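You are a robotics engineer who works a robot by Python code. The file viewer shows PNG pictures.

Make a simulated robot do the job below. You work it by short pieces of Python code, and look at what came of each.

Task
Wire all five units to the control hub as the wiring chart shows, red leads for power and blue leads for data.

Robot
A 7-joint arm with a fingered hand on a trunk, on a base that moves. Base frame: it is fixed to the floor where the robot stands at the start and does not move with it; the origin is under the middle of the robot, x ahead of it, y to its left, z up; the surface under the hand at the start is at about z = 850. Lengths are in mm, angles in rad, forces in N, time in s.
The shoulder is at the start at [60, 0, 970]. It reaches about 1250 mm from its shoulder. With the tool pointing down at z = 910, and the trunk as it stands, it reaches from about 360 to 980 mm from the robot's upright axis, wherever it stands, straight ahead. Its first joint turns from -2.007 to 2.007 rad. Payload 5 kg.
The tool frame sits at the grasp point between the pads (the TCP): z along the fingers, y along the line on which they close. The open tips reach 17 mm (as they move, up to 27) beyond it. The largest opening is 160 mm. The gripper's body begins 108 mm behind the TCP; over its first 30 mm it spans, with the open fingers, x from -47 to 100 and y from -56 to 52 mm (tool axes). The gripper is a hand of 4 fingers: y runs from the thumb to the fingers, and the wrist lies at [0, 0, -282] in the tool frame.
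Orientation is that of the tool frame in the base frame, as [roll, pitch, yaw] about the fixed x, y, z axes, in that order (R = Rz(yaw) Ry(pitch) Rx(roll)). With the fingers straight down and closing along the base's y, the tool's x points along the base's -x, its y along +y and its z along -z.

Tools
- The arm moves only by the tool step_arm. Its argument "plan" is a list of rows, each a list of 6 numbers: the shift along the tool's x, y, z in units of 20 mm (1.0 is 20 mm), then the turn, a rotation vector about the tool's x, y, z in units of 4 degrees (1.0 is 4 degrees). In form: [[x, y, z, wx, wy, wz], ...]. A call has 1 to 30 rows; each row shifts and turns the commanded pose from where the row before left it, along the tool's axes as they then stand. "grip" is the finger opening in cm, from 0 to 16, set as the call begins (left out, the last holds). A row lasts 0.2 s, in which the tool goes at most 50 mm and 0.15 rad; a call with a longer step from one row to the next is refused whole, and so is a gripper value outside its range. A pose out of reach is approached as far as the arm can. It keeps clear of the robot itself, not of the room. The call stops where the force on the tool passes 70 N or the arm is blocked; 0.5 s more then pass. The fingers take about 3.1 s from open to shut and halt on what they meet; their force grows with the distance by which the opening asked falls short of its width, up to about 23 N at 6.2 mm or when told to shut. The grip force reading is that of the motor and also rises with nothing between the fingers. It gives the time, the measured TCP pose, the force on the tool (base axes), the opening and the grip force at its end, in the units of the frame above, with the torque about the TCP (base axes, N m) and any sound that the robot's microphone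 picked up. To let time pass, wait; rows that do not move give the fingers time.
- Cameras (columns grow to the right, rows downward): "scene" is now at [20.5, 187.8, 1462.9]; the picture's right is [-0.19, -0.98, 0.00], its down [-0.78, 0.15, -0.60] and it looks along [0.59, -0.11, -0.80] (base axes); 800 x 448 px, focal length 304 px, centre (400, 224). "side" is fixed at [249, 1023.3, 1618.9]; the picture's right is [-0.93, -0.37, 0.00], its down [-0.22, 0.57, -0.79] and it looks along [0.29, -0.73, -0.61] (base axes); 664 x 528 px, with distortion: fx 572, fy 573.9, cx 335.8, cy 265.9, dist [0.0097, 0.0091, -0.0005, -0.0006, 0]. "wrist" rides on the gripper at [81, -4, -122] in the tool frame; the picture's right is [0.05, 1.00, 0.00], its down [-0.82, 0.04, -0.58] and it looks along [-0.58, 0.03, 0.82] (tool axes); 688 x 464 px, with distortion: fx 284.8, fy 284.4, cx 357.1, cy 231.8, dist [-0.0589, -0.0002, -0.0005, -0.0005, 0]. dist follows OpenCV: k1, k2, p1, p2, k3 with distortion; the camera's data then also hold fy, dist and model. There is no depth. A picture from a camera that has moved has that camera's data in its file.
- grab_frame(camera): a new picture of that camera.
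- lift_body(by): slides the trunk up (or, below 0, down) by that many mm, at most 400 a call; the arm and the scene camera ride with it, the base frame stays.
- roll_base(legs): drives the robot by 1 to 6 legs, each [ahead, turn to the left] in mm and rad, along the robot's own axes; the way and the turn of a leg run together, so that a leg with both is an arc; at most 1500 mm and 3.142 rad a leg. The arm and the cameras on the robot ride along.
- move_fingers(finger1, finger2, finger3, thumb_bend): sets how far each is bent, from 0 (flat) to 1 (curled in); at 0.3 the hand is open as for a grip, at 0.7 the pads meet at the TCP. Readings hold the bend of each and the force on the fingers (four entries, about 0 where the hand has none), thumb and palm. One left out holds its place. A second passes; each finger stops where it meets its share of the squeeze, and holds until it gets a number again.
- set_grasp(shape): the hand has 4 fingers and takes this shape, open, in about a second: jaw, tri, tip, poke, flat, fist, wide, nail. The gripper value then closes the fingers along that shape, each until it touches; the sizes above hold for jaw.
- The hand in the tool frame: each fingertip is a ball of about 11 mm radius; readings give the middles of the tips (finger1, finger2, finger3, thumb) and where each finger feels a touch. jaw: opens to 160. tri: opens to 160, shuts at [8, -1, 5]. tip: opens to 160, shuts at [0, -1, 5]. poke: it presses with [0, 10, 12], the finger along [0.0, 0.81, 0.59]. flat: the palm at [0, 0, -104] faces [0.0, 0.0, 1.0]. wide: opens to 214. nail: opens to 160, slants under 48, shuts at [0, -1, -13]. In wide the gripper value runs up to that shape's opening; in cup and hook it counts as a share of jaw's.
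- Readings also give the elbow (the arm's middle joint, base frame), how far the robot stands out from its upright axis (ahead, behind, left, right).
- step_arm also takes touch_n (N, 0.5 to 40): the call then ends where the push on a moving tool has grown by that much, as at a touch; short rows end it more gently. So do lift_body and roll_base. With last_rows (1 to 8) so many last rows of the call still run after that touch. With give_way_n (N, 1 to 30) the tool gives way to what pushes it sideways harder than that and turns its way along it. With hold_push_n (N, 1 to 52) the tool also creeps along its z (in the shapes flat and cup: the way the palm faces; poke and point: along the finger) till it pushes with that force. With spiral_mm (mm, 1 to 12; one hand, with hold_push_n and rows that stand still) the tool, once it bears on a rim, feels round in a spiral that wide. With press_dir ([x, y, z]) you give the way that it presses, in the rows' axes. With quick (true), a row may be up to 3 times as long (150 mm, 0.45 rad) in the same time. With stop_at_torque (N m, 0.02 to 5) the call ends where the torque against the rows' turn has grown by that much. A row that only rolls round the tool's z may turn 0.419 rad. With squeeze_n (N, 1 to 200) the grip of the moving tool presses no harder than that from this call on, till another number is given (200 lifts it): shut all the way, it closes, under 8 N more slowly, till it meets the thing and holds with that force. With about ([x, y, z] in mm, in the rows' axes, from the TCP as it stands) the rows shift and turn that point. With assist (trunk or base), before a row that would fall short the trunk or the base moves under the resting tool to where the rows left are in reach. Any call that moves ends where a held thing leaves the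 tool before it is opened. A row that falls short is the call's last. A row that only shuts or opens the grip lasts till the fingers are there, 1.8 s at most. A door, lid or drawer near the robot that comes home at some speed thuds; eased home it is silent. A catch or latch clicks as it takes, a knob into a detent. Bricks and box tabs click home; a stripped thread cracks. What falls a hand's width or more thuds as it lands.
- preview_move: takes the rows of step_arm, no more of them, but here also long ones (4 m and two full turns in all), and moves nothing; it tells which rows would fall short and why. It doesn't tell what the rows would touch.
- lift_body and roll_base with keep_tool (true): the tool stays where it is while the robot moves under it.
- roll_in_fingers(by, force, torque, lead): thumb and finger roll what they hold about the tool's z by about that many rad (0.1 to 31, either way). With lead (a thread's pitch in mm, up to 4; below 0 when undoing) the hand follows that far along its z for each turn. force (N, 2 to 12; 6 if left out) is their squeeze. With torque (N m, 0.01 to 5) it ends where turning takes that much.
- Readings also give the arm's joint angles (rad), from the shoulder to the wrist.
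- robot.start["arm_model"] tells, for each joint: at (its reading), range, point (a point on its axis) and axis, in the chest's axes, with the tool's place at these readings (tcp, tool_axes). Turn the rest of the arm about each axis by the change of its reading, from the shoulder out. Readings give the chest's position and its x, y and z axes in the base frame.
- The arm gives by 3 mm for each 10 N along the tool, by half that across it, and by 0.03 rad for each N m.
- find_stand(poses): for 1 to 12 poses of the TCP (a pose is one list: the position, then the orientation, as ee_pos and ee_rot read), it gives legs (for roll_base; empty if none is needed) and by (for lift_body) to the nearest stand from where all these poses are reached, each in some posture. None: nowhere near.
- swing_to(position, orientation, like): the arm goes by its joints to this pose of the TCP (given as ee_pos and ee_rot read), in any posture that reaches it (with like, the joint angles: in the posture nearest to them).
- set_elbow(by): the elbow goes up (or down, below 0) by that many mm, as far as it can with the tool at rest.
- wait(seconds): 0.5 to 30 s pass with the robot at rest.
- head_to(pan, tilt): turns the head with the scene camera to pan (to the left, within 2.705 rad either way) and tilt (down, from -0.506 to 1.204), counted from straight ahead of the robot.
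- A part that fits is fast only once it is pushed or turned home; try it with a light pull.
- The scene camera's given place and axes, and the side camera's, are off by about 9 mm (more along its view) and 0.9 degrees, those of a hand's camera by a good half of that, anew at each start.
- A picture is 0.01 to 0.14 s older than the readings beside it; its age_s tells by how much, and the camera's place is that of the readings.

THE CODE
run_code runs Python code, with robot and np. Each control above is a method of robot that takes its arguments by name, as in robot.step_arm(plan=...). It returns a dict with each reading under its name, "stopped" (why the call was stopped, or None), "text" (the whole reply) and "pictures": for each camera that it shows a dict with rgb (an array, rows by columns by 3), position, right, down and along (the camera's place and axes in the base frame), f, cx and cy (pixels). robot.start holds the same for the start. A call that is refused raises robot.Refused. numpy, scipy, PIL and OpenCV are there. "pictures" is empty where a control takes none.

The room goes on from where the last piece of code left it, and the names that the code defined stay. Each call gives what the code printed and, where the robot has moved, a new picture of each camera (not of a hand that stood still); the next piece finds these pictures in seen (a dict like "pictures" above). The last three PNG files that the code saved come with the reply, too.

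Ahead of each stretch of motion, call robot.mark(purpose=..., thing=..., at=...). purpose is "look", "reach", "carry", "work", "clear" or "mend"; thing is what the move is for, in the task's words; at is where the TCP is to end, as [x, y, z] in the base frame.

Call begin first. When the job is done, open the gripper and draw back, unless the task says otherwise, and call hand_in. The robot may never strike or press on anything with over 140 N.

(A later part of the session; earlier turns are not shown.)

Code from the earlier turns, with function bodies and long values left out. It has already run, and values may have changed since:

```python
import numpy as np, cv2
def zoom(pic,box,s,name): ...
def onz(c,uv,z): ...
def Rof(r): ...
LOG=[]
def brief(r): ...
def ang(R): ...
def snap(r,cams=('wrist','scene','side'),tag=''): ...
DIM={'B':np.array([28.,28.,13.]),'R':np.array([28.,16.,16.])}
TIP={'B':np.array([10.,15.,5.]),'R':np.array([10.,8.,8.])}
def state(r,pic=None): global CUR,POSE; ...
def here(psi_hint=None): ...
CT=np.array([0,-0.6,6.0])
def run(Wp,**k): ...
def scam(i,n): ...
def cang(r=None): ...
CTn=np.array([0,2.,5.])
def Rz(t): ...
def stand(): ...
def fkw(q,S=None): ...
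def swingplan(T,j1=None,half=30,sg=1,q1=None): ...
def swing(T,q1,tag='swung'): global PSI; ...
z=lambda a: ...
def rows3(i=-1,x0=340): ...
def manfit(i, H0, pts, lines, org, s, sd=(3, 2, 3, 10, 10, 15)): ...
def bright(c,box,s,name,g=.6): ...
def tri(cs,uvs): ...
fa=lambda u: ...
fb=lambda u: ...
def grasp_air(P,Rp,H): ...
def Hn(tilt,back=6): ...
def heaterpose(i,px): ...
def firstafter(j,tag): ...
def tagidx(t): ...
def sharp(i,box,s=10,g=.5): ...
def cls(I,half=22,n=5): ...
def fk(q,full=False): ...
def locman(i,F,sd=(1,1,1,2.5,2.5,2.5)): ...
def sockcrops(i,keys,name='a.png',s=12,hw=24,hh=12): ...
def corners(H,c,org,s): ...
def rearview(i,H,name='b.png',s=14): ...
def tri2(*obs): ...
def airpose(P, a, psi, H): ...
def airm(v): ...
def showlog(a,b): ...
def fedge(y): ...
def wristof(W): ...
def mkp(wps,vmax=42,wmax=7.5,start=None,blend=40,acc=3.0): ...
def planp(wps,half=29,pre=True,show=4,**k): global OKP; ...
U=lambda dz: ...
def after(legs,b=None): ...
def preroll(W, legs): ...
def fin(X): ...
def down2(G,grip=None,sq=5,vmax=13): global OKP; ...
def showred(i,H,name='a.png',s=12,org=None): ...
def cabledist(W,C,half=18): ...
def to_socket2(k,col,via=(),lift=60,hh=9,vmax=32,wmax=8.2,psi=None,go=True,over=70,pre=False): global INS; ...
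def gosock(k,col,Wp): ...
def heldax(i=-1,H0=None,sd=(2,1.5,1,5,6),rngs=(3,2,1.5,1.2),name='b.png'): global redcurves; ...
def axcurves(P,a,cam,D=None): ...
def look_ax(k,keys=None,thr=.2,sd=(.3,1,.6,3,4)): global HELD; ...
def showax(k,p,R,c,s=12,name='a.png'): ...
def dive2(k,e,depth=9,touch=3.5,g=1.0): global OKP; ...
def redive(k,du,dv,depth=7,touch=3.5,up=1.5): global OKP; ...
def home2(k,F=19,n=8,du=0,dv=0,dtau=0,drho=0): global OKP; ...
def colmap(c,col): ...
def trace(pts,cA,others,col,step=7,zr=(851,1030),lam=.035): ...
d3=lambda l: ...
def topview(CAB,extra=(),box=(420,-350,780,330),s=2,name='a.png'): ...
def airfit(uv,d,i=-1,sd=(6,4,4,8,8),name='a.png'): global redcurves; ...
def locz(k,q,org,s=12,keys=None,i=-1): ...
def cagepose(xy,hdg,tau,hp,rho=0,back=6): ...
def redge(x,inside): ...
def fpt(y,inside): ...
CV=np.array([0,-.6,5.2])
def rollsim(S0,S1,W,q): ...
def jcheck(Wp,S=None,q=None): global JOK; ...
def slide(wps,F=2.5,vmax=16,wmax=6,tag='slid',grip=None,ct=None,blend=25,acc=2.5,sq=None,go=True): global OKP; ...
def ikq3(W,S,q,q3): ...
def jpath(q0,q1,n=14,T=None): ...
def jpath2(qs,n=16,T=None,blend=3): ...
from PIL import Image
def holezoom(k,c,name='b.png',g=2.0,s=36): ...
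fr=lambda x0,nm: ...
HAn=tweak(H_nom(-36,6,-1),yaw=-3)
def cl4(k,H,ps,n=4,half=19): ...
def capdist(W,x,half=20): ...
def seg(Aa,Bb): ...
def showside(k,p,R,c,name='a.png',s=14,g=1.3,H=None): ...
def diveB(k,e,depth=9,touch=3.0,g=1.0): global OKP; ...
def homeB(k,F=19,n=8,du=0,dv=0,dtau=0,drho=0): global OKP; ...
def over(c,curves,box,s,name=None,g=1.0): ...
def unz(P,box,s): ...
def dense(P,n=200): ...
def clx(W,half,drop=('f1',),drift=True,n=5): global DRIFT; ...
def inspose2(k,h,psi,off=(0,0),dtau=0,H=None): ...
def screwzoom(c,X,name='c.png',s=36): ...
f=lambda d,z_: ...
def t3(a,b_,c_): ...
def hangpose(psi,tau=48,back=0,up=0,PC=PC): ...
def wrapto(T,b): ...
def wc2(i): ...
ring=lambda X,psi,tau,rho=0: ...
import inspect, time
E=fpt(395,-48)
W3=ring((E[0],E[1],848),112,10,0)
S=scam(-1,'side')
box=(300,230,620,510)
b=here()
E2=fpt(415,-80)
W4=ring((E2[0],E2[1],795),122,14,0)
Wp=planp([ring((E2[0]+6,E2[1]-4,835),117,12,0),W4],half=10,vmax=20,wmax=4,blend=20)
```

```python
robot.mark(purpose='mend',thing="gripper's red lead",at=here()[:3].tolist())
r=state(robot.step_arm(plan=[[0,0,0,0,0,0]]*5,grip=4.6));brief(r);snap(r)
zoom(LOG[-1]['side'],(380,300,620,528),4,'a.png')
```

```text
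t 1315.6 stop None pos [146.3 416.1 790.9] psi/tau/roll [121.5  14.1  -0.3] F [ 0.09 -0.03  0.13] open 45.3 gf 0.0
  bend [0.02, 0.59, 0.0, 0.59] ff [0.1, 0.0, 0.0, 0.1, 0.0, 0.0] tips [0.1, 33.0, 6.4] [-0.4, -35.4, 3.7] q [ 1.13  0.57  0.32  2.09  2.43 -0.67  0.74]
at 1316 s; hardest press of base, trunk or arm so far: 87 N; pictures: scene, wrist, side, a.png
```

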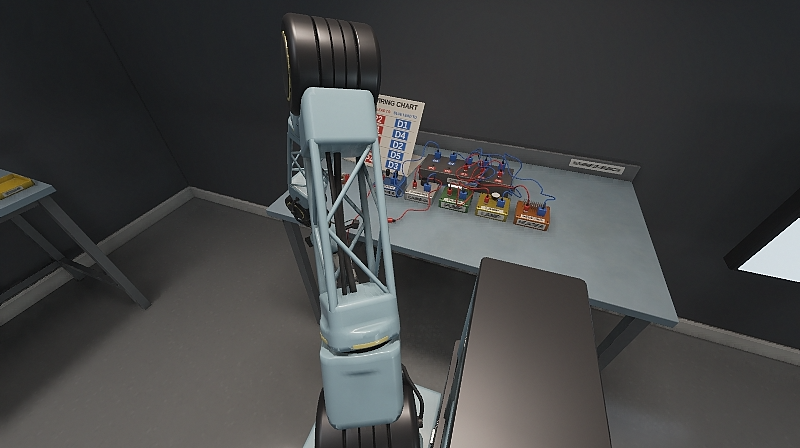

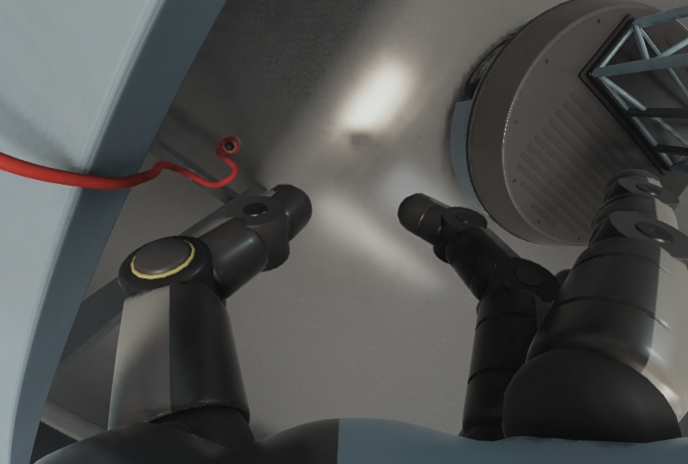

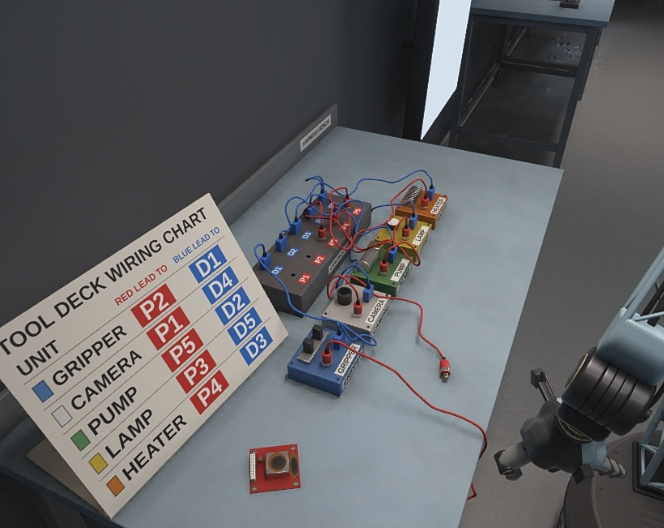

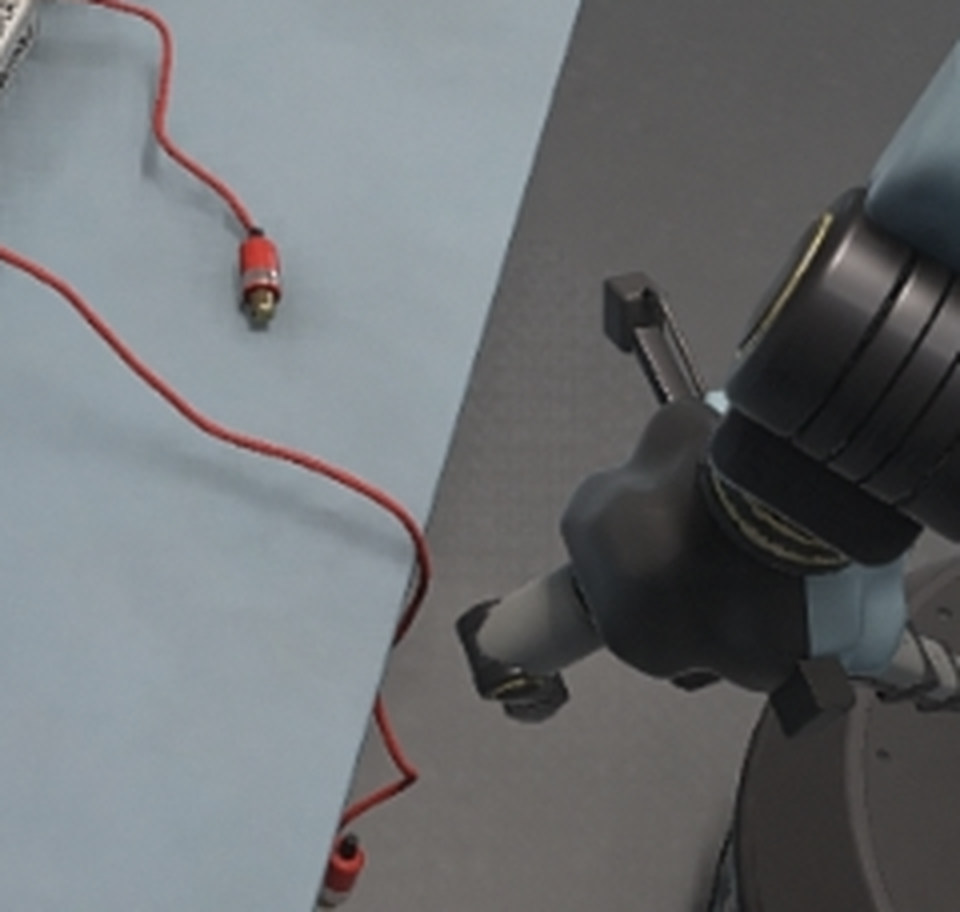

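```python
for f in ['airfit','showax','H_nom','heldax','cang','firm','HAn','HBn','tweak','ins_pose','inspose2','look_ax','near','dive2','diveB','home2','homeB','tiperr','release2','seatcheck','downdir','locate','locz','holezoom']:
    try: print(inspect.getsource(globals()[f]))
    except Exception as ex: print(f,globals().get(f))
snap(CUR)
zoom(LOG[-1]['side'],(430,450,510,528),10,'a.png');zoom(LOG[-1]['wrist'],(180,100,280,200),8,'b.png')
```

```text
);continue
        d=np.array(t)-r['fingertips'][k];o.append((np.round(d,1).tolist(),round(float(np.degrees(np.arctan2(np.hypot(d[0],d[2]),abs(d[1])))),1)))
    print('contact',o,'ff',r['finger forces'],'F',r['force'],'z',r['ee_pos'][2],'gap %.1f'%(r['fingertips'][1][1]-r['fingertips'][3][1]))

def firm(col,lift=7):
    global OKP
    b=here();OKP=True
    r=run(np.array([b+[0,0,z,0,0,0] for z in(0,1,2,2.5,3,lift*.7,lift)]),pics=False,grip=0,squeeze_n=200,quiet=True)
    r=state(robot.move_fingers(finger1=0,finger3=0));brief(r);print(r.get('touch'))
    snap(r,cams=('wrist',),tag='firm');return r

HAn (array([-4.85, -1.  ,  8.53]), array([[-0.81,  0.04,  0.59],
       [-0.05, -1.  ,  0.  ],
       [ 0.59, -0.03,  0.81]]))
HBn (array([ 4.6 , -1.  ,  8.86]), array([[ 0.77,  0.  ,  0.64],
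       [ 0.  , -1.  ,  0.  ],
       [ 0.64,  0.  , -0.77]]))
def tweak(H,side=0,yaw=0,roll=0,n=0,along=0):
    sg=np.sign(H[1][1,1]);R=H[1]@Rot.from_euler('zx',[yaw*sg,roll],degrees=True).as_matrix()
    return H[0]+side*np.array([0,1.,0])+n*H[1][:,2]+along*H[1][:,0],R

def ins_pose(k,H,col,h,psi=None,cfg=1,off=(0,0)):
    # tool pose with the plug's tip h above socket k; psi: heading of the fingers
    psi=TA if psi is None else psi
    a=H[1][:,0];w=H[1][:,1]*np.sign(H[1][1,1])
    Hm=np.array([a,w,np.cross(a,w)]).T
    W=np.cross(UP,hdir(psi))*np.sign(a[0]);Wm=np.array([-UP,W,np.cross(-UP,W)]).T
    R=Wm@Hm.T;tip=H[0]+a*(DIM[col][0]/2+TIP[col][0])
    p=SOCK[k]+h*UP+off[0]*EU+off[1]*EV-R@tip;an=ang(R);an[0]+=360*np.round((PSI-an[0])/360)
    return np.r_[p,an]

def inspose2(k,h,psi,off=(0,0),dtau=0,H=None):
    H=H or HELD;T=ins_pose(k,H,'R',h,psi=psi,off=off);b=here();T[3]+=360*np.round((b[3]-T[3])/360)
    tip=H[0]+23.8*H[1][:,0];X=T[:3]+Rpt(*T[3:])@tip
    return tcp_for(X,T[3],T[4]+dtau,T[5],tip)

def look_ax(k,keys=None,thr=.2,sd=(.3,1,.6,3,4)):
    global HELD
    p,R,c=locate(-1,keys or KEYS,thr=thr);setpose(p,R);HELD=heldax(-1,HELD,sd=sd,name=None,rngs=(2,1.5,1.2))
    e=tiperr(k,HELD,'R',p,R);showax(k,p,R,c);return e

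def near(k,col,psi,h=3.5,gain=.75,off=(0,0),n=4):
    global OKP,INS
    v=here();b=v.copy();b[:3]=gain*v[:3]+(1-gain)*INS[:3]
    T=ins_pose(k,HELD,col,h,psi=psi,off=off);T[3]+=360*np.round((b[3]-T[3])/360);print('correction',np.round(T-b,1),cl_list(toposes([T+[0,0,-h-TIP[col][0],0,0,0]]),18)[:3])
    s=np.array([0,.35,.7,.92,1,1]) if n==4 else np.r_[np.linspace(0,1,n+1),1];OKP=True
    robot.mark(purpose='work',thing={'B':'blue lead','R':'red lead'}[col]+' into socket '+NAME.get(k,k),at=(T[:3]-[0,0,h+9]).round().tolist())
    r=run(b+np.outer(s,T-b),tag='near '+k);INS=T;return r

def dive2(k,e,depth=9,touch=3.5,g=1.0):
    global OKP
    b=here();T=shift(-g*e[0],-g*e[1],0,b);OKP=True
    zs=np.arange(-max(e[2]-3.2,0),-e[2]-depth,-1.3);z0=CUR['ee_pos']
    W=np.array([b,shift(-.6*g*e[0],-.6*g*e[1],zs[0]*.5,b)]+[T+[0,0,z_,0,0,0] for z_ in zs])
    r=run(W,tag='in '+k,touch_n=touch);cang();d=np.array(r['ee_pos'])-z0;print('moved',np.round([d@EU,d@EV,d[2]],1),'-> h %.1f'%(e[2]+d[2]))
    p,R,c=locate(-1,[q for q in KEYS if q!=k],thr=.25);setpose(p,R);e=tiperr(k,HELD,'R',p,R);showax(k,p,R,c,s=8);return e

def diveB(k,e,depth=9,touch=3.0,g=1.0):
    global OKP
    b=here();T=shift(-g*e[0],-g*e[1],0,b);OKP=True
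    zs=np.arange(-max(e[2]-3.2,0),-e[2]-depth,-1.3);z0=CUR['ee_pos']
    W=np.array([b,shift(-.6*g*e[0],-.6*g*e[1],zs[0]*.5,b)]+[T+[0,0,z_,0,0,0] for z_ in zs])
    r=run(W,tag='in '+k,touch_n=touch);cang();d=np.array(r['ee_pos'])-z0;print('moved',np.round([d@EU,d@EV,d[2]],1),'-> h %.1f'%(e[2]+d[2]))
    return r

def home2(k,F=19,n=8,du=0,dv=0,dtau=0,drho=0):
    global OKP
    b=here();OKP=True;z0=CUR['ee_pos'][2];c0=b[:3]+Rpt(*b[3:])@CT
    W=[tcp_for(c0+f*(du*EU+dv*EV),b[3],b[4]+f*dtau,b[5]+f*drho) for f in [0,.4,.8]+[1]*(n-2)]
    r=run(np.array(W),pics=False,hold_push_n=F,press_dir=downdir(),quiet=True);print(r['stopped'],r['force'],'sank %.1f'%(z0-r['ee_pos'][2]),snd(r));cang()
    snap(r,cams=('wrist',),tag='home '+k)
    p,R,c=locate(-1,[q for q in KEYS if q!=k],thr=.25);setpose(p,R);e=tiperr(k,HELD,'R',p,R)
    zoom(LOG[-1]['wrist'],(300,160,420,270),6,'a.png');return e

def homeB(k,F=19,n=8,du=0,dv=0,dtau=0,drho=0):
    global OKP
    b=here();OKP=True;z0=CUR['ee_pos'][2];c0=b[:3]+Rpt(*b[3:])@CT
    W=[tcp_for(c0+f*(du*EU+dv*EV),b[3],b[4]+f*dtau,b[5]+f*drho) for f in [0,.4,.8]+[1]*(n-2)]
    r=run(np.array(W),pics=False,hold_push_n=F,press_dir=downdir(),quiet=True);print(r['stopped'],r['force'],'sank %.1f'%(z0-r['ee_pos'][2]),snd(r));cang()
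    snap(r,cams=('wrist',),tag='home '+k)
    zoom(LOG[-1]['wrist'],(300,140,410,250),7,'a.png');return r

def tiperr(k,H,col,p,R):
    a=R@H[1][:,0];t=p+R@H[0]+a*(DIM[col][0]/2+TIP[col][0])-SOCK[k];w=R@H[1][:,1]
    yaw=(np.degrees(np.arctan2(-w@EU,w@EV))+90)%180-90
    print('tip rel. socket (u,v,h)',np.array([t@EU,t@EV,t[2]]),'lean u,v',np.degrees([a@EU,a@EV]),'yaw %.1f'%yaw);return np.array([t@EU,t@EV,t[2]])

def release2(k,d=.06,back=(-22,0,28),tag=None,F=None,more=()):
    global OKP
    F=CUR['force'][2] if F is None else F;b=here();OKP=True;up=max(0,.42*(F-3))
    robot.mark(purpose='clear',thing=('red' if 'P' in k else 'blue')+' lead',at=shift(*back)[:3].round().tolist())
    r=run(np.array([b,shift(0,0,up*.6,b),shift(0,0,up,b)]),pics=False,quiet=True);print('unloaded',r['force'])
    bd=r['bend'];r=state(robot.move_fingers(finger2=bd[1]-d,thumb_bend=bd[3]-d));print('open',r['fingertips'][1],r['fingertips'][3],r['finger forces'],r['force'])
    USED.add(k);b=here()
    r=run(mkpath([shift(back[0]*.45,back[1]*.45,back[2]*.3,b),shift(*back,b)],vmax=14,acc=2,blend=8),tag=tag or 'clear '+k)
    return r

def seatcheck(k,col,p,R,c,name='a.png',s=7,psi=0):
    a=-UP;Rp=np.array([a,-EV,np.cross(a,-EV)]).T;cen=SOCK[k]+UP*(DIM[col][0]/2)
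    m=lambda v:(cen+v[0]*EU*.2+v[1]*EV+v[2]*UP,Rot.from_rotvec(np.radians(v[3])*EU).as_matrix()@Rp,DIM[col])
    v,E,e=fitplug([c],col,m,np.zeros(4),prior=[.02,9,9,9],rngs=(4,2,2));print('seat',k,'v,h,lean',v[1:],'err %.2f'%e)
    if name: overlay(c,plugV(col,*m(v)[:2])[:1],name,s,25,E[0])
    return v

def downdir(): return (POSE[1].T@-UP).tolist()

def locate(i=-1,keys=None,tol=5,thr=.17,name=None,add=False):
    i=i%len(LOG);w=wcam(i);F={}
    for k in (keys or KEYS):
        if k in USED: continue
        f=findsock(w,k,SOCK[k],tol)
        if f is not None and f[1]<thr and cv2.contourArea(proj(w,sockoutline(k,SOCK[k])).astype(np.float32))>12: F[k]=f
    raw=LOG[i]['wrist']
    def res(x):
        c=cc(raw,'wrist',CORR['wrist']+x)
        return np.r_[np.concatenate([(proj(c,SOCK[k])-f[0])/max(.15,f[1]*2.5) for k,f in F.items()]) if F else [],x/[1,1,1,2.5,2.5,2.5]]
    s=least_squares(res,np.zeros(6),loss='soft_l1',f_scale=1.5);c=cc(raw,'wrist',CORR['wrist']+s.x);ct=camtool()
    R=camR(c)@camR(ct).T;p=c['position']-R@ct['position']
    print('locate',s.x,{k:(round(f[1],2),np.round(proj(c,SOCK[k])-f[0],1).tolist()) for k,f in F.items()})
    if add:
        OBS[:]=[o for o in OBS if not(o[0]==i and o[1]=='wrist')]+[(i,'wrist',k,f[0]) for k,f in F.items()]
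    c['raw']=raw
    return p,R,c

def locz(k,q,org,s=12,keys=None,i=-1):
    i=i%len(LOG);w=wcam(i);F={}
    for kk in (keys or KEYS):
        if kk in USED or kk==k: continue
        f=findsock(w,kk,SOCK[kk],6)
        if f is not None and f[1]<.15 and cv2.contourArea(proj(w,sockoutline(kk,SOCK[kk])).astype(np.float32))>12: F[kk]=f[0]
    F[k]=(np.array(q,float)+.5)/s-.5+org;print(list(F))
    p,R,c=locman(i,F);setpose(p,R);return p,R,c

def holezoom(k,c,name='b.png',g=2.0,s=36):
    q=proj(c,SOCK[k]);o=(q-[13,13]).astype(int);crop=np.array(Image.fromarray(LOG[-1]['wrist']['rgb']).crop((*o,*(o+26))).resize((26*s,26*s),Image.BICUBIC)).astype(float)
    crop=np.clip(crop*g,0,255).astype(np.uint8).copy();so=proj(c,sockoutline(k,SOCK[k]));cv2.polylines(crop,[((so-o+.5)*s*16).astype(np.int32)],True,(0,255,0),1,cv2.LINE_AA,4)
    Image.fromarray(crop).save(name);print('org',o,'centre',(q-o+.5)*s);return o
at 1319 s; hardest press of base, trunk or arm so far: 87 N; pictures: a.png, b.png
```

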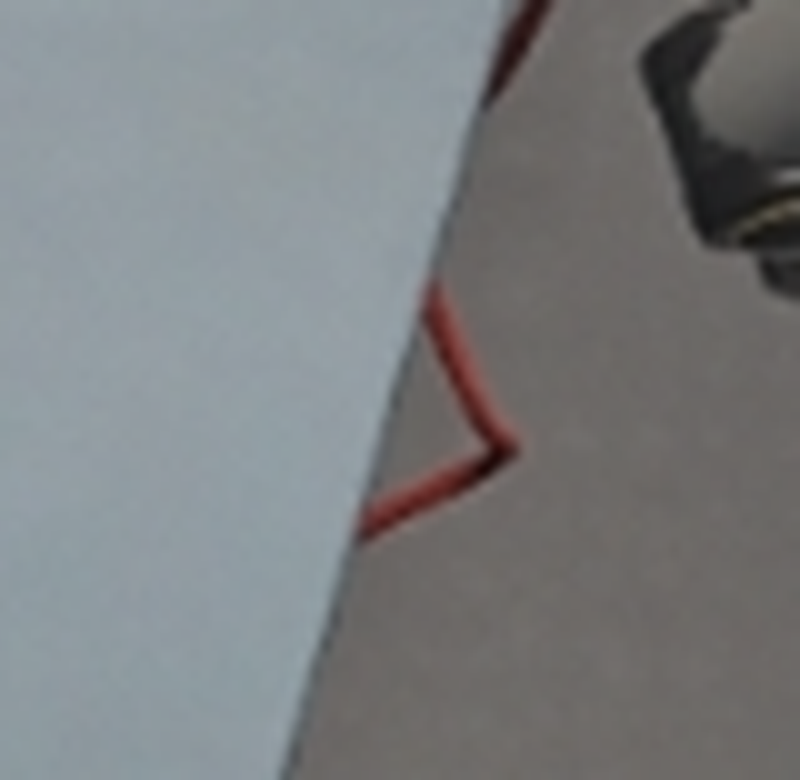

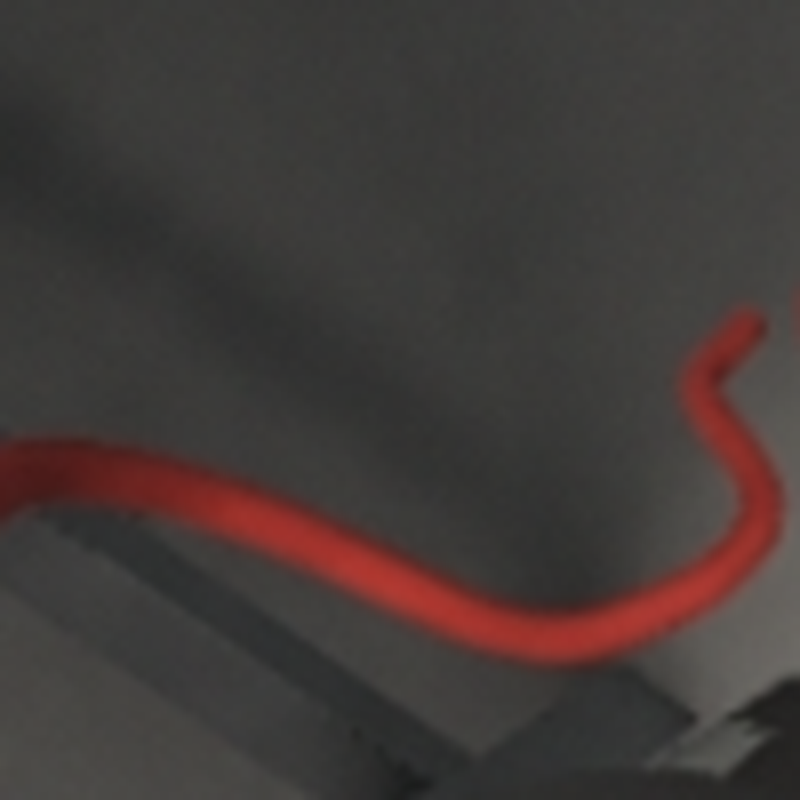

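```python
b=here();q0=np.array(CUR['joint angles'])
HELD=HAn
for dy in (0,60,110):
  for dz in (0,-100):
    S=stand()+[0,dy,dz,0];print('base',dy,dz)
    H=wrapto(hangpose(160,back=25,PC=np.array((222,440,650.))),b)
    s0=b+[0,dy,dz,0,0,0]
    Wp=mkp([H+np.array([-50,15,50,0,0,0]),H],start=s0);Q=jcheck(Wp,S=S,q=q0)
    P=wrapto(inspose2('P2',20,-28),b)
    Wp=mkp([H+np.array([-50,15,150,0,0,0]),np.r_[200,400,1000,H[3:]],P+U(80),P],start=H);jcheck(Wp,S=S,q=Q[-1])
```

```text
base 0 0
q1 1.09..1.13 q2 0.57..1.04 q3 0.31..0.60 q4max 2.18 q5 1.23..2.43 |q6|min 0.66 q7 0.75..1.26 err 0.000 chest -0.24 end [ 1.11  1.04  0.52  2.1   1.23 -1.22  1.26] 
q1 1.11..1.66 q2 0.33..1.04 q3 0.49..0.78 q4max 2.25 q5 1.23..1.73 |q6|min 0.84 q7 0.05..1.26 err 0.000 chest 0.06 end [ 1.64  0.84  0.49  1.41  1.51 -0.84  0.18] 
base 0 -100
q1 1.09..1.13 q2 0.57..0.82 q3 0.31..0.62 q4max 2.22 q5 1.38..2.43 |q6|min 0.67 q7 0.75..1.14 err 0.000 chest -0.24 end [ 1.11  0.82  0.53  2.17  1.38 -1.15  1.14] 
q1 1.11..1.63 q2 0.14..0.82 q3 0.45..0.74 q4max 2.22 q5 1.38..1.98 |q6|min 0.83 q7 -0.16..1.14 err 0.000 chest 0.04 end [ 1.61  0.73  0.45  1.34  1.72 -0.83 -0.02] 
base 60 0
q1 1.09..1.13 q2 0.57..0.99 q3 0.30..0.50 q4max 2.29 q5 1.15..2.43 |q6|min 0.66 q7 0.75..1.36 err 0.000 chest -0.24 end [ 1.11  0.99  0.42  2.21  1.15 -1.15  1.35] 
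q1 1.11..1.65 q2 0.22..0.99 q3 0.33..0.61 q4max 2.36 q5 1.15..1.71 |q6|min 0.69 q7 0.03..1.35 err 0.000 chest 0.05 end [ 1.62  0.79  0.33  1.44  1.56 -0.69  0.19] 
base 60 -100
q1 1.09..1.13 q2 0.56..0.76 q3 0.31..0.52 q4max 2.33 q5 1.30..2.43 |q6|min 0.67 q7 0.75..1.22 err 0.000 chest -0.24 end [ 1.12  0.76  0.44  2.28  1.3  -1.06  1.22] 
q1 1.12..1.62 q2 0.04..0.76 q3 0.28..0.58 q4max 2.34 q5 1.30..1.99 |q6|min 0.69 q7 -0.22..1.22 err 0.000 chest 0.03 end [ 1.59  0.69  0.28  1.38  1.8  -0.69 -0.06] 
base 110 0
q1 1.09..1.13 q2 0.57..0.96 q3 0.30..0.41 q4max 2.37 q5 1.06..2.43 |q6|min 0.66 q7 0.75..1.44 err 0.000 chest -0.24 end [ 1.12  0.96  0.33  2.29  1.06 -1.11  1.44] 
q1 1.11..1.63 q2 0.14..0.96 q3 0.18..0.47 q4max 2.44 q5 1.06..1.74 |q6|min 0.57 q7 -0.01..1.44 err 0.000 chest 0.04 end [ 1.6   0.77  0.18  1.46  1.6  -0.57  0.18] 
base 110 -100
q1 1.09..1.13 q2 0.55..0.72 q3 0.30..0.43 q4max 2.42 q5 1.20..2.43 |q6|min 0.67 q7 0.75..1.30 err 0.000 chest -0.24 end [ 1.13  0.72  0.35  2.36  1.2  -1.01  1.3 ] 
q1 1.12..1.61 q2 -0.03..0.72 q3 0.14..0.46 q4max 2.43 q5 1.20..2.00 |q6|min 0.58 q7 -0.29..1.30 err 0.000 chest 0.02 end [ 1.57  0.67  0.14  1.4   1.89 -0.58 -0.11]
at 1319 s; hardest press of base, trunk or arm so far: 87 N; pictures: none, as the robot has not moved
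```

```python
last=None
for i,d in enumerate(LOG):
    r=d['r']
    if 'joint angles' not in r: continue
    q=r['joint angles'];hp=[l for l in r['text'].split('\n') if 'hardest' in l]
    hp=hp[0].split(':')[-1] if hp else ''
    if (r['ee_pos'][2]<830 or (q[0]<1.12 and r['robot x, y, heading'][2]>1.4) or hp!=last): print(i,r['time_s'],d['tag'],np.round(r['ee_pos']),np.round(ang(Rof(r))),np.round(q,2),np.round(r['robot x, y, heading'],1),round(r['chest position'][2]),hp,r['opening'],r['finger forces'][1])
    last=hp
```

```text
0 0.0 start [ 639.   -9. 1123.] [ 0.  0. -0.] [ 0.38  0.16  0.42  1.62 -0.07  1.37 -1.52] [-3.2  2.1  0. ] 971  160.1 0.1
173 517.2 tilted [ 515. -127.  913.] [-101.  -45.    1.] [ 1.09  0.74 -0.21  1.22 -0.59  1.52  0.5 ] [-250.  -167.2    1.4] 900  20.3 5.0
174 518.5 tilted [ 515. -129.  912.] [-102.  -51.    1.] [ 1.08  0.78 -0.21  1.21 -0.67  1.56  0.53] [-250.  -167.3    1.4] 900  20.6 6.4
175 520.9 firm [ 515. -129.  919.] [-102.  -51.    1.] [ 1.07  0.77 -0.22  1.2  -0.67  1.57  0.52] [-250.  -167.3    1.4] 900  131.5 20.7
189 574.1 tilted [ 518. -123.  916.] [-101.  -47.    1.] [ 1.08  0.76 -0.23  1.19 -0.59  1.54  0.5 ] [-245.  -180.8    1.5] 900  19.7 5.1
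190 577.7 regrip [ 515. -129.  915.] [-101.  -47.    1.] [ 1.09  0.76 -0.23  1.2  -0.6   1.54  0.5 ] [-245.  -180.7    1.5] 900  23.3 1.5
191 577.7 look [ 515. -129.  915.] [-101.  -47.    1.] [ 1.09  0.76 -0.23  1.2  -0.6   1.54  0.5 ] [-245.  -180.7    1.5] 900  23.3 1.5
223 657.1 hover [ 312. -204.  931.] [102.  -0.  -0.] [ 0.99  0.02 -0.49  2.06  0.01  1.06  2.91] [-170.5 -258.5    1.5] 899  36.8 0.0
224 659.5 by plug [ 314. -200.  875.] [104.  -0.  -1.] [ 1.08  0.08 -0.4   2.13  0.04  0.93  2.86] [-170.5 -258.5    1.5] 899  34.7 0.0
225 661.2 down [ 311. -199.  869.] [104.  -0.  -1.] [ 1.08  0.08 -0.4   2.15  0.04  0.92  2.85] [-170.5 -258.5    1.5] 899  35.0 0.3
226 662.9 pinched [ 310. -200.  868.] [104.  -0.  -1.] [ 1.08  0.08 -0.4   2.15  0.04  0.91  2.84] [-170.5 -258.5    1.5] 899  20.9 8.0
245 726.0 tilted [466. 305. 897.] [130.  36.   1.] [ 1.1   0.21 -0.41  2.06 -0.75  0.6   3.  ] [-166.   365.2    1.5] 900  20.8 2.4
246 727.3 tilted [465. 304. 893.] [131.  36.   1.] [ 1.1   0.21 -0.41  2.07 -0.74  0.58  2.98] [-166.   365.3    1.5] 900  21.2 4.5
247 730.1 firm [467. 303. 902.] [131.  36.   1.] [ 1.1   0.2  -0.41  2.06 -0.73  0.6   2.96] [-166.   365.3    1.5] 900  133.4 19.1
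252 752.1 clear gD [478. 361. 941.] [ -2. -58.   3.] [ 1.11  0.37 -0.58  2.46 -0.41 -0.72 -1.12] [-166.   365.3    1.5] 1040  147.6 0.0
257 775.2 tilted [476. 438. 896.] [-48. -49.   1.] [ 1.09  0.47 -0.06  2.18 -1.51  0.73  0.92] [-166.   365.2    1.5] 1041  20.9 4.1
258 777.9 firm [476. 440. 908.] [-48. -49.   1.] [ 1.09  0.45 -0.06  2.18 -1.48  0.74  0.88] [-166.   365.3    1.5] 1041  132.6 14.3
265 801.4 up [ 678.  230. 1059.] [175.  36.   2.] [ 1.07  0.53 -0.54  1.58  0.38  0.5   1.38] [-184.5  181.3    1.5] 1040  31.3 0.0
266 805.8 rolled [ 590. -618. 1059.] [175.  36.   2.] [ 1.07  0.53 -0.54  1.58  0.38  0.5   1.38] [-273.8 -661.2    1.5] 1041  31.3 0.1
267 809.5 by hanging plug [ 598. -634.  718.] [-120.   44.   -0.] [ 1.76  1.07  0.06  1.36  1.06  0.82 -0.54] [-273.8 -660.8    1.5] 1040  35.3 0.0
268 812.2 around plug [ 637. -568.  705.] [-120.   44.    0.] [ 1.66  1.13  0.05  1.25  1.07  0.78 -0.47] [-273.8 -660.8    1.5] 1040  35.3 0.1
269 814.4 pinched [ 638. -568.  706.] [-120.   44.    0.] [ 1.66  1.13  0.05  1.25  1.07  0.78 -0.47] [-273.8 -660.8    1.5] 1040  14.6 5.5
270 817.0 firm [ 638. -569.  712.] [-120.   44.    0.] [ 1.66  1.12  0.05  1.26  1.07  0.79 -0.46] [-273.8 -660.8    1.5] 1040  131.6 18.9
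271 821.4 lifted [ 533. -607. 1049.] [180.  40.  -0.] [ 1.07  0.4  -0.51  1.82  0.65  0.32  1.01] [-273.8 -660.8    1.5] 1040  132.4 18.7
272 825.8 rolled [ 597. -107. 1049.] [178.  40.   0.] [ 1.07  0.4  -0.51  1.82  0.65  0.32  1.01] [-208.1 -139.1    1.4] 1041  132.4 18.8
292 894.5 drawn down [203. 350. 793.] [157.  47.  -0.] [ 1.1   0.61  0.09  2.33  1.29 -0.79  1.28] [-325.7   72.8    1.7] 1041  14.2 2.8
293 896.7 hanging [203. 350. 793.] [157.  47.  -0.] [ 1.1   0.61  0.09  2.33  1.29 -0.79  1.28] [-325.7   72.8    1.7] 1041  28.1 0.0
294 896.7 hanging [203. 350. 793.] [157.  47.  -0.] [ 1.1   0.61  0.09  2.33  1.29 -0.79  1.28] [-325.7   72.8    1.7] 1041  28.1 0.0
295 904.8 by hanging plug [183. 300. 717.] [177.  48.   0.] [ 1.26  0.77  0.06  2.51  0.54 -0.97  1.61] [-325.7   72.8    1.7] 1041  35.9 0.0
296 904.8 by hanging plug [183. 300. 717.] [177.  48.   0.] [ 1.26  0.77  0.06  2.51  0.54 -0.97  1.61] [-325.7   72.8    1.7] 1041  35.9 0.0
297 906.5 around plug [205. 299. 714.] [177.  48.   0.] [ 1.28  0.78  0.04  2.46  0.52 -0.94  1.6 ] [-325.7   72.8    1.7] 1041  25.8 0.1
298 906.5 around plug [205. 299. 714.] [177.  48.   0.] [ 1.28  0.78  0.04  2.46  0.52 -0.94  1.6 ] [-325.7   72.8    1.7] 1041  25.8 0.1
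299 911.9 firm [205. 298. 717.] [177.  48.   0.] [ 1.28  0.77  0.04  2.47  0.52 -0.93  1.6 ] [-325.7   72.8    1.7] 1041  117.9 20.5
309 946.5 slid [ 618. -299.  877.] [161.  19.   2.] [ 1.88  0.99  0.48  1.07  2.49 -0.9  -1.  ] [-326.9 -234.9    1.6] 1042  87 N 7.0 0.8
319 985.4 slid [ 198. -341.  870.] [-93. -42.   4.] [ 1.01  0.53 -0.52  2.17 -0.77  0.72  0.81] [-328.  -272.7    1.6] 1041  87 N 11.9 2.3
321 989.1 edge [ 189. -344.  861.] [-97. -42.  26.] [ 1.06  0.49 -0.39  2.34 -1.33  0.67  1.68] [-328.  -272.7    1.6] 1041  87 N 15.4 2.5
322 991.8 firm [ 190. -343.  872.] [-97. -42.  26.] [ 1.06  0.47 -0.39  2.34 -1.31  0.68  1.65] [-328.  -272.7    1.6] 1041  87 N 130.8 8.1
323 992.7 firm [ 190. -343.  872.] [-97. -42.  26.] [ 1.06  0.47 -0.39  2.34 -1.31  0.68  1.65] [-328.  -272.7    1.6] 1041  87 N 128.0 12.8
324 996.3 firm [ 244. -332.  897.] [-97. -42.  26.] [ 1.1   0.47 -0.35  2.2  -1.19  0.73  1.48] [-328.  -272.7    1.6] 1041  87 N 122.8 7.8
325 997.2 firm [ 244. -332.  897.] [-97. -42.  26.] [ 1.1   0.47 -0.35  2.2  -1.19  0.73  1.48] [-328.  -272.7    1.6] 1041  87 N 128.5 7.8
385 1187.8 lifted [ 396.   10. 1053.] [128.  45.   2.] [ 1.09  0.39 -0.6   1.88  2.36 -0.55 -0.11] [-316.6  112.2    1.6] 1041  87 N 131.6 7.6
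386 1193.7 rolled [ 396.  261. 1053.] [128.  45.   2.] [ 1.09  0.39 -0.6   1.89  2.36 -0.54 -0.11] [-319.1  371.5    1.6] 1040  87 N 131.6 7.7
387 1198.7 slack right [ 486.  166. 1004.] [126.  50.   6.] [ 1.11  0.64 -0.59  1.68  2.35 -0.58 -0.03] [-317.7  270.2    1.6] 1042  87 N 131.6 7.6
388 1200.9 above cP [502. 267. 964.] [125.  51.   6.] [ 1.1   0.7  -0.41  1.61  2.24 -0.74  0.17] [-317.7  270.2    1.6] 1041  87 N 131.6 7.7
399 1234.9 over R2b [ 234.  246. 1040.] [150.  36.   2.] [ 1.07  0.09 -0.01  2.18  2.26 -0.73  0.06] [-327.2   60.6    1.6] 1041  87 N 33.7 0.0
400 1237.8 by hanging plug [172. 290. 762.] [160.  48.   2.] [ 1.05  0.66  0.2   2.48  1.1  -0.94  1.43] [-327.2   61.     1.6] 1040  87 N 33.7 0.1
401 1239.3 around plug [196. 284. 766.] [160.  48.   2.] [ 1.09  0.66  0.19  2.44  1.07 -0.92  1.4 ] [-327.2   61.     1.6] 1044  87 N 24.9 0.0
402 1243.1 around plug [195. 283. 758.] [160.  48.   2.] [ 1.09  0.68  0.19  2.44  1.06 -0.92  1.41] [-327.2   61.     1.6] 1043  87 N 24.9 0.0
403 1246.0 firm [196. 284. 762.] [160.  48.   2.] [ 1.09  0.67  0.19  2.44  1.06 -0.92  1.41] [-327.2   61.     1.6] 1043  87 N 126.8 20.0
419 1313.0  [146. 416. 790.] [121.  14.  -0.] [ 1.13  0.57  0.32  2.09  2.43 -0.67  0.74] [-327.2   61.     1.6] 1041  87 N 129.9 0.0
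420 1315.6  [146. 416. 791.] [121.  14.  -0.] [ 1.13  0.57  0.32  2.09  2.43 -0.67  0.74] [-327.2   61.     1.6] 1041  87 N 45.3 0.0
421 1315.6  [146. 416. 791.] [121.  14.  -0.] [ 1.13  0.57  0.32  2.09  2.43 -0.67  0.74] [-327.2   61.     1.6] 1041  87 N 45.3 0.0
at 1319 s; hardest press of base, trunk or arm so far: 87 N; pictures: none, as the robot has not moved
```

```python
ims=[]
for i in (298,299,402,403):
    r=LOG[i]['r'];print(i,r['opening'],r['fingertips'][1],r['fingertips'][3]);cang(r)
    ims.append(np.array(Image.fromarray(LOG[i]['wrist']['rgb']).crop((315,165,405,265)).resize((90*5,100*5),Image.BICUBIC)))
Image.fromarray(np.clip(np.vstack([np.hstack(ims[:2]),np.hstack(ims[2:])])*1.4,0,255).astype(np.uint8)).save('a.png')
for i in range(403,408):
    r=LOG[i]['r'];print(i,LOG[i]['tag'],r['time_s'],r['ee_pos'],np.round(ang(Rof(r))),r['stopped'],r['finger forces'])
for i in (269,270,271,272,300,301,302):
    r=LOG[i]['r'];print(i,LOG[i]['tag'],r['fingertips'][1],r['fingertips'][3]);cang(r)
print(DIM,TIP)
snap(CUR)
```

```text
298 25.8 [0.4, 23.3, 6.2] [-0.2, -26.0, 4.2]
contact [None, None] ff [0.0, 0.1, 0.0, 0.0, 0.0, 0.1] F [-0.9, 0.2, 0.0] z 714.0 gap 49.3
299 117.9 [0.0, 15.4, 5.7] [0.2, -18.4, 4.7]
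contact [([0.6, -8.2, 0.5], 5.4), ([0.6, 9.8, 0.7], 5.4)] ff [0.0, 20.5, 0.0, 0.1, 20.0, 0.0] F [0.3, -1.1, 0.5] z 717.3 gap 33.8
402 24.9 [0.2, 21.7, 6.2] [0.4, -25.3, 3.5]
contact [None, None] ff [0.0, 0.0, 0.1, 0.0, 0.1, 0.0] F [-0.3, 0.3, 0.1] z 758.2 gap 47.0
403 126.8 [0.8, 15.8, 5.7] [0.4, -17.3, 3.0]
contact [([0.0, -6.7, 1.3], 11.0), ([1.1, 9.7, 2.7], 16.7)] ff [0.1, 20.0, 0.0, 0.0, 19.5, 0.0] F [-0.5, -0.2, -0.4] z 761.8 gap 33.1
403 firm 1246.0 [195.6, 283.5, 761.8] [160.  48.   2.] None [0.1, 20.0, 0.0, 0.0, 19.5, 0.0]
404 above P2 1250.5 [590.6, 181.9, 1083.0] [152.  52.   2.] stopped in row 21: the held thing left the tool; the commanded pose is now the measured one [0.1, 0.1, 0.1, 0.0, 0.0, 0.0]
405 over arch 1253.7 [534.0, 342.0, 1027.5] [140.  30.  -0.] None [0.0, 0.0, 0.1, 0.0, 0.0, 0.0]
406 astride cable 1256.0 [544.3, 344.4, 936.2] [144.  27.  -5.] None [0.0, 0.0, 0.2, 0.1, 0.0, 0.0]
407 ring 1256.8 [544.2, 344.4, 936.5] [144.  27.  -5.] None [0.1, 0.0, 0.0, 0.0, 0.1, 0.0]
269 pinched [-0.5, 16.3, 5.8] [-0.1, -18.9, 4.3]
contact [([1.7, -8.3, 1.4], 14.9), ([0.7, 10.8, 0.8], 5.6)] ff [0.0, 5.5, 0.0, 0.0, 5.5, 0.1] F [-0.2, 0.0, -0.2] z 705.6 gap 35.2
270 firm [0.2, 15.0, 5.6] [0.1, -17.8, 2.0]
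contact [([0.2, -7.1, 0.9], 7.4), ([1.3, 8.6, 1.7], 14.0)] ff [0.0, 18.9, 0.0, 0.1, 19.1, 0.1] F [-1.0, 0.2, 0.4] z 712.3 gap 32.8
271 lifted [0.2, 15.0, 5.6] [0.1, -17.8, 2.0]
contact [([0.7, -7.1, 0.4], 6.5), ([1.1, 8.3, 3.7], 24.9)] ff [0.1, 18.7, 0.0, 0.1, 18.9, 0.1] F [-0.4, 0.3, -0.4] z 1048.7 gap 32.8
272 rolled [0.2, 15.0, 5.6] [0.1, -17.8, 2.0]
contact [([0.9, -7.0, 0.6], 8.8), ([1.6, 9.3, 2.3], 16.8)] ff [0.1, 18.8, 0.0, 0.0, 18.8, 0.0] F [0.1, -0.2, -0.2] z 1048.6 gap 32.8
300 hover P5 [0.0, 15.4, 5.7] [0.6, -17.8, 3.3]
contact [([1.2, -7.8, 0.7], 10.1), ([0.4, 9.1, 2.2], 13.8)] ff [0.0, 19.7, 0.0, 0.0, 19.4, 0.0] F [-0.3, -0.2, -0.3] z 972.6 gap 33.2
301 near P5 [0.0, 15.4, 5.7] [0.6, -17.8, 3.3]
contact [([1.1, -7.5, 0.5], 9.2), ([0.7, 8.2, 1.5], 11.4)] ff [0.0, 19.8, 0.0, 0.0, 19.4, 0.0] F [-0.8, -0.6, 0.1] z 950.8 gap 33.2
302 in P5 [0.0, 15.4, 5.7] [0.6, -17.8, 3.3]
contact [([1.2, -7.4, 0.5], 10.0), ([1.5, 7.9, 1.4], 14.6)] ff [0.0, 20.8, 0.0, 0.1, 19.4, 0.0] F [-1.4, -1.9, -0.9] z 946.2 gap 33.2
{'B': array([27.8, 25.9, 12.6]), 'R': array([28. , 15.8, 15.8])} {'B': array([ 9. , 15.4,  5. ]), 'R': array([9.8, 9.4, 9.4])}
at 1322 s; hardest press of base, trunk or arm so far: 87 N; pictures: a.png
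```

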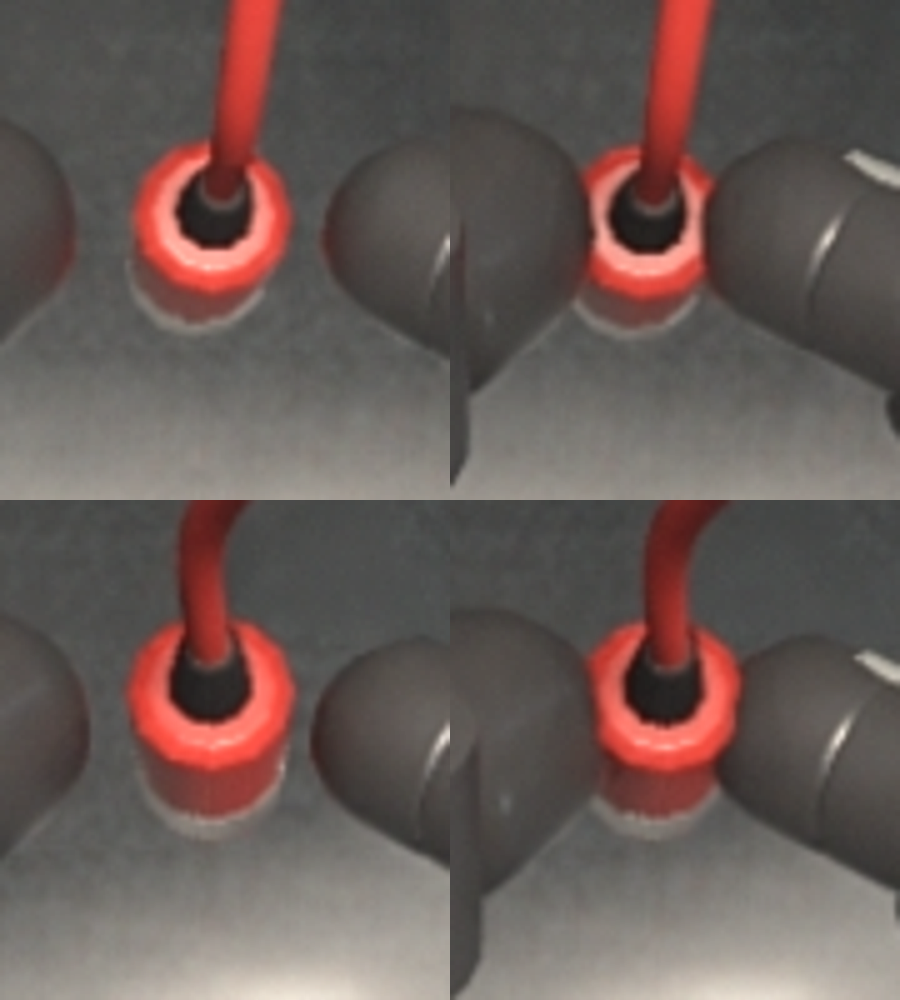

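```python
snap(CUR)
zoom(LOG[-1]['wrist'],(140,60,340,230),5,'a.png');zoom(LOG[-1]['side'],(430,420,510,528),8,'b.png');zoom(LOG[-1]['scene'],(330,230,410,330),8,'c.png')
for i in (-1,-2):
    im=LOG[i]['wrist']['rgb'].astype(float);m=(im[...,0]-im[...,1]>50);m[:,:200]=0;ys,xs=np.nonzero(m);print(xs.mean(),ys.mean(),xs.max(),ys.min())
```

```text
254.8766006984866 168.68568102444704 293 140
245.474213836478 159.38238993710692 274 126
at 1325 s; hardest press of base, trunk or arm so far: 87 N; pictures: a.png, b.png, c.png
```

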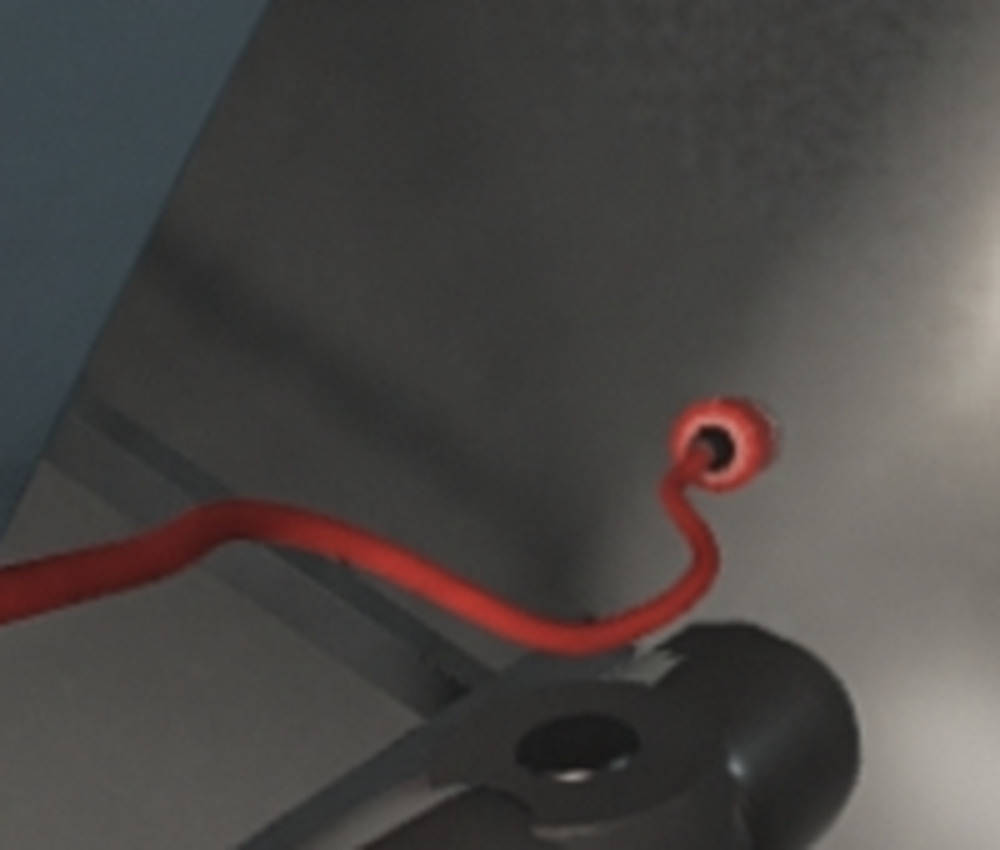

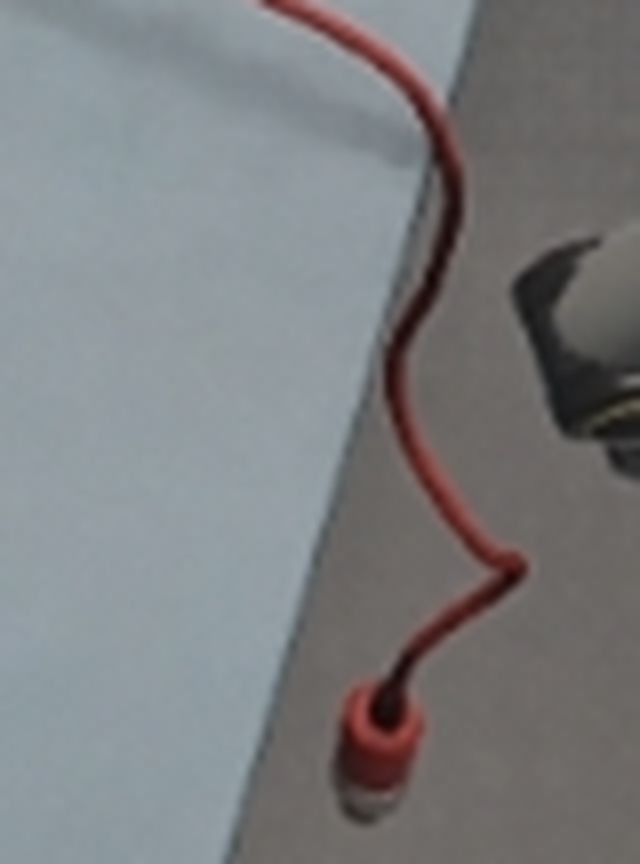

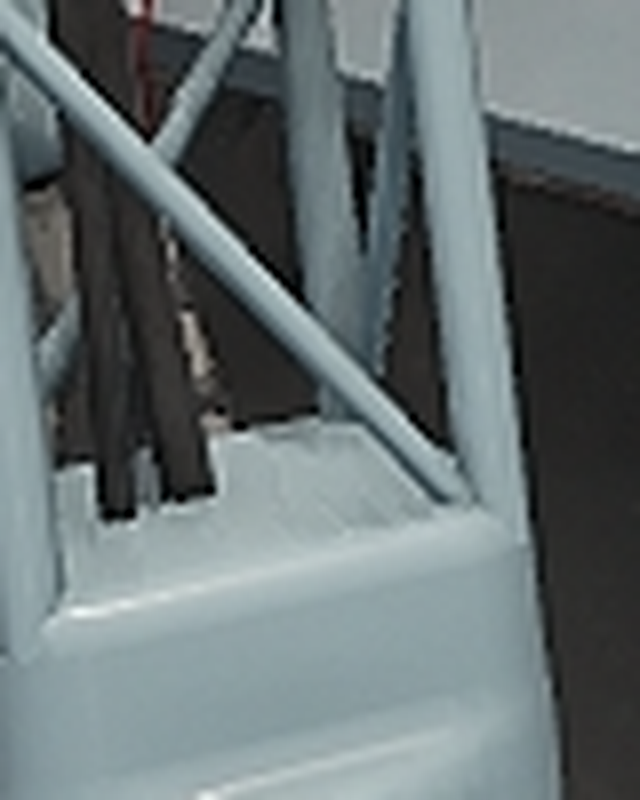

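```python
r=state(robot.wait(seconds=12))
def plugpx(c):
    im=c['rgb'].astype(float);m=(im[...,0]-im[...,1]>50);m[:,:215]=0;m[165:]=0;ys,xs=np.nonzero(m);return np.round([xs.mean(),ys.mean(),xs.max(),ys.min()],1)
for j in range(5):
    g=robot.grab_frame(camera='wrist');print(g['time_s'],plugpx(g['pictures']['wrist']));time.sleep(.15)
snap(CUR)
zoom(LOG[-1]['wrist'],(220,100,320,200),8,'a.png');zoom(LOG[-1]['side'],(430,420,510,528),8,'b.png')
```

```text
Traceback (most recent call last):
  File "code714", line 5, in <module>
    g=robot.grab_frame(camera='wrist');print(g['time_s'],plugpx(g['pictures']['wrist']));time.sleep(.15)
                                             ~^^^^^^^^^^
KeyError: 'time_s'
at 1337 s; hardest press of base, trunk or arm so far: 87 N; pictures: scene, wrist, side
```

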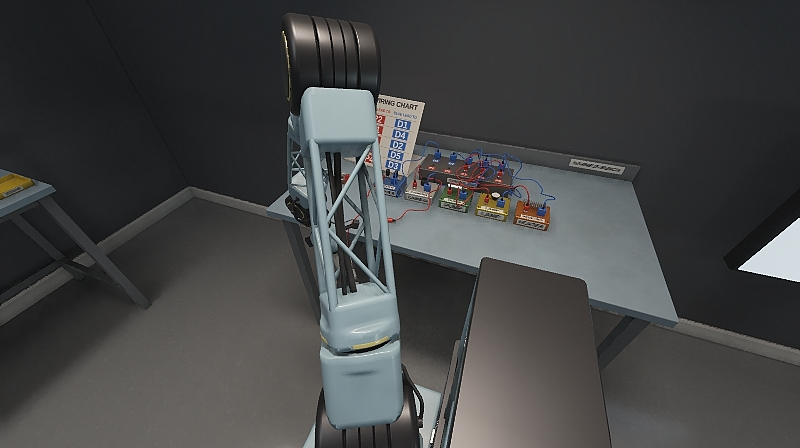

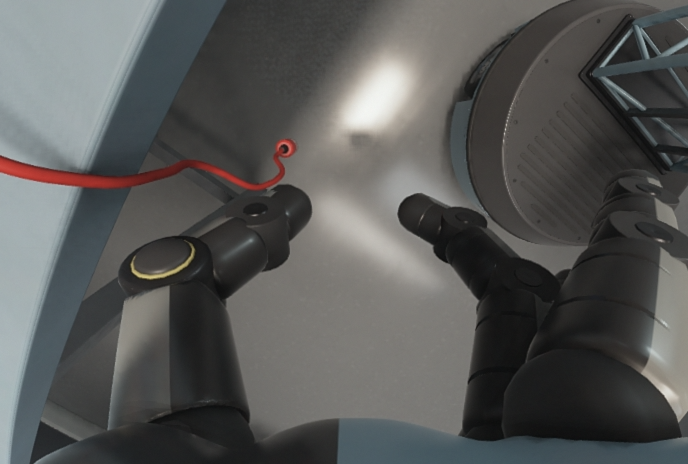

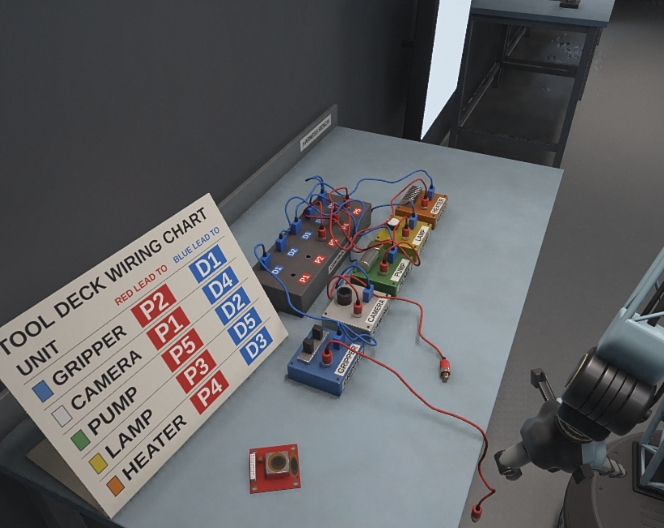

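```python
for j in range(4):
    g=robot.grab_frame(camera='wrist');print(plugpx(g['pictures']['wrist']));time.sleep(.15)
snap(CUR)
zoom(LOG[-1]['wrist'],(250,115,320,185),12,'a.png');zoom(LOG[-1]['side'],(455,478,505,528),16,'b.png')
```

```text
[283.7 149.6 295.  139. ]
[283.5 149.7 294.  139. ]
[283.5 149.7 294.  139. ]
[283.6 149.7 295.  139. ]
at 1337 s; hardest press of base, trunk or arm so far: 87 N; pictures: a.png, b.png
```

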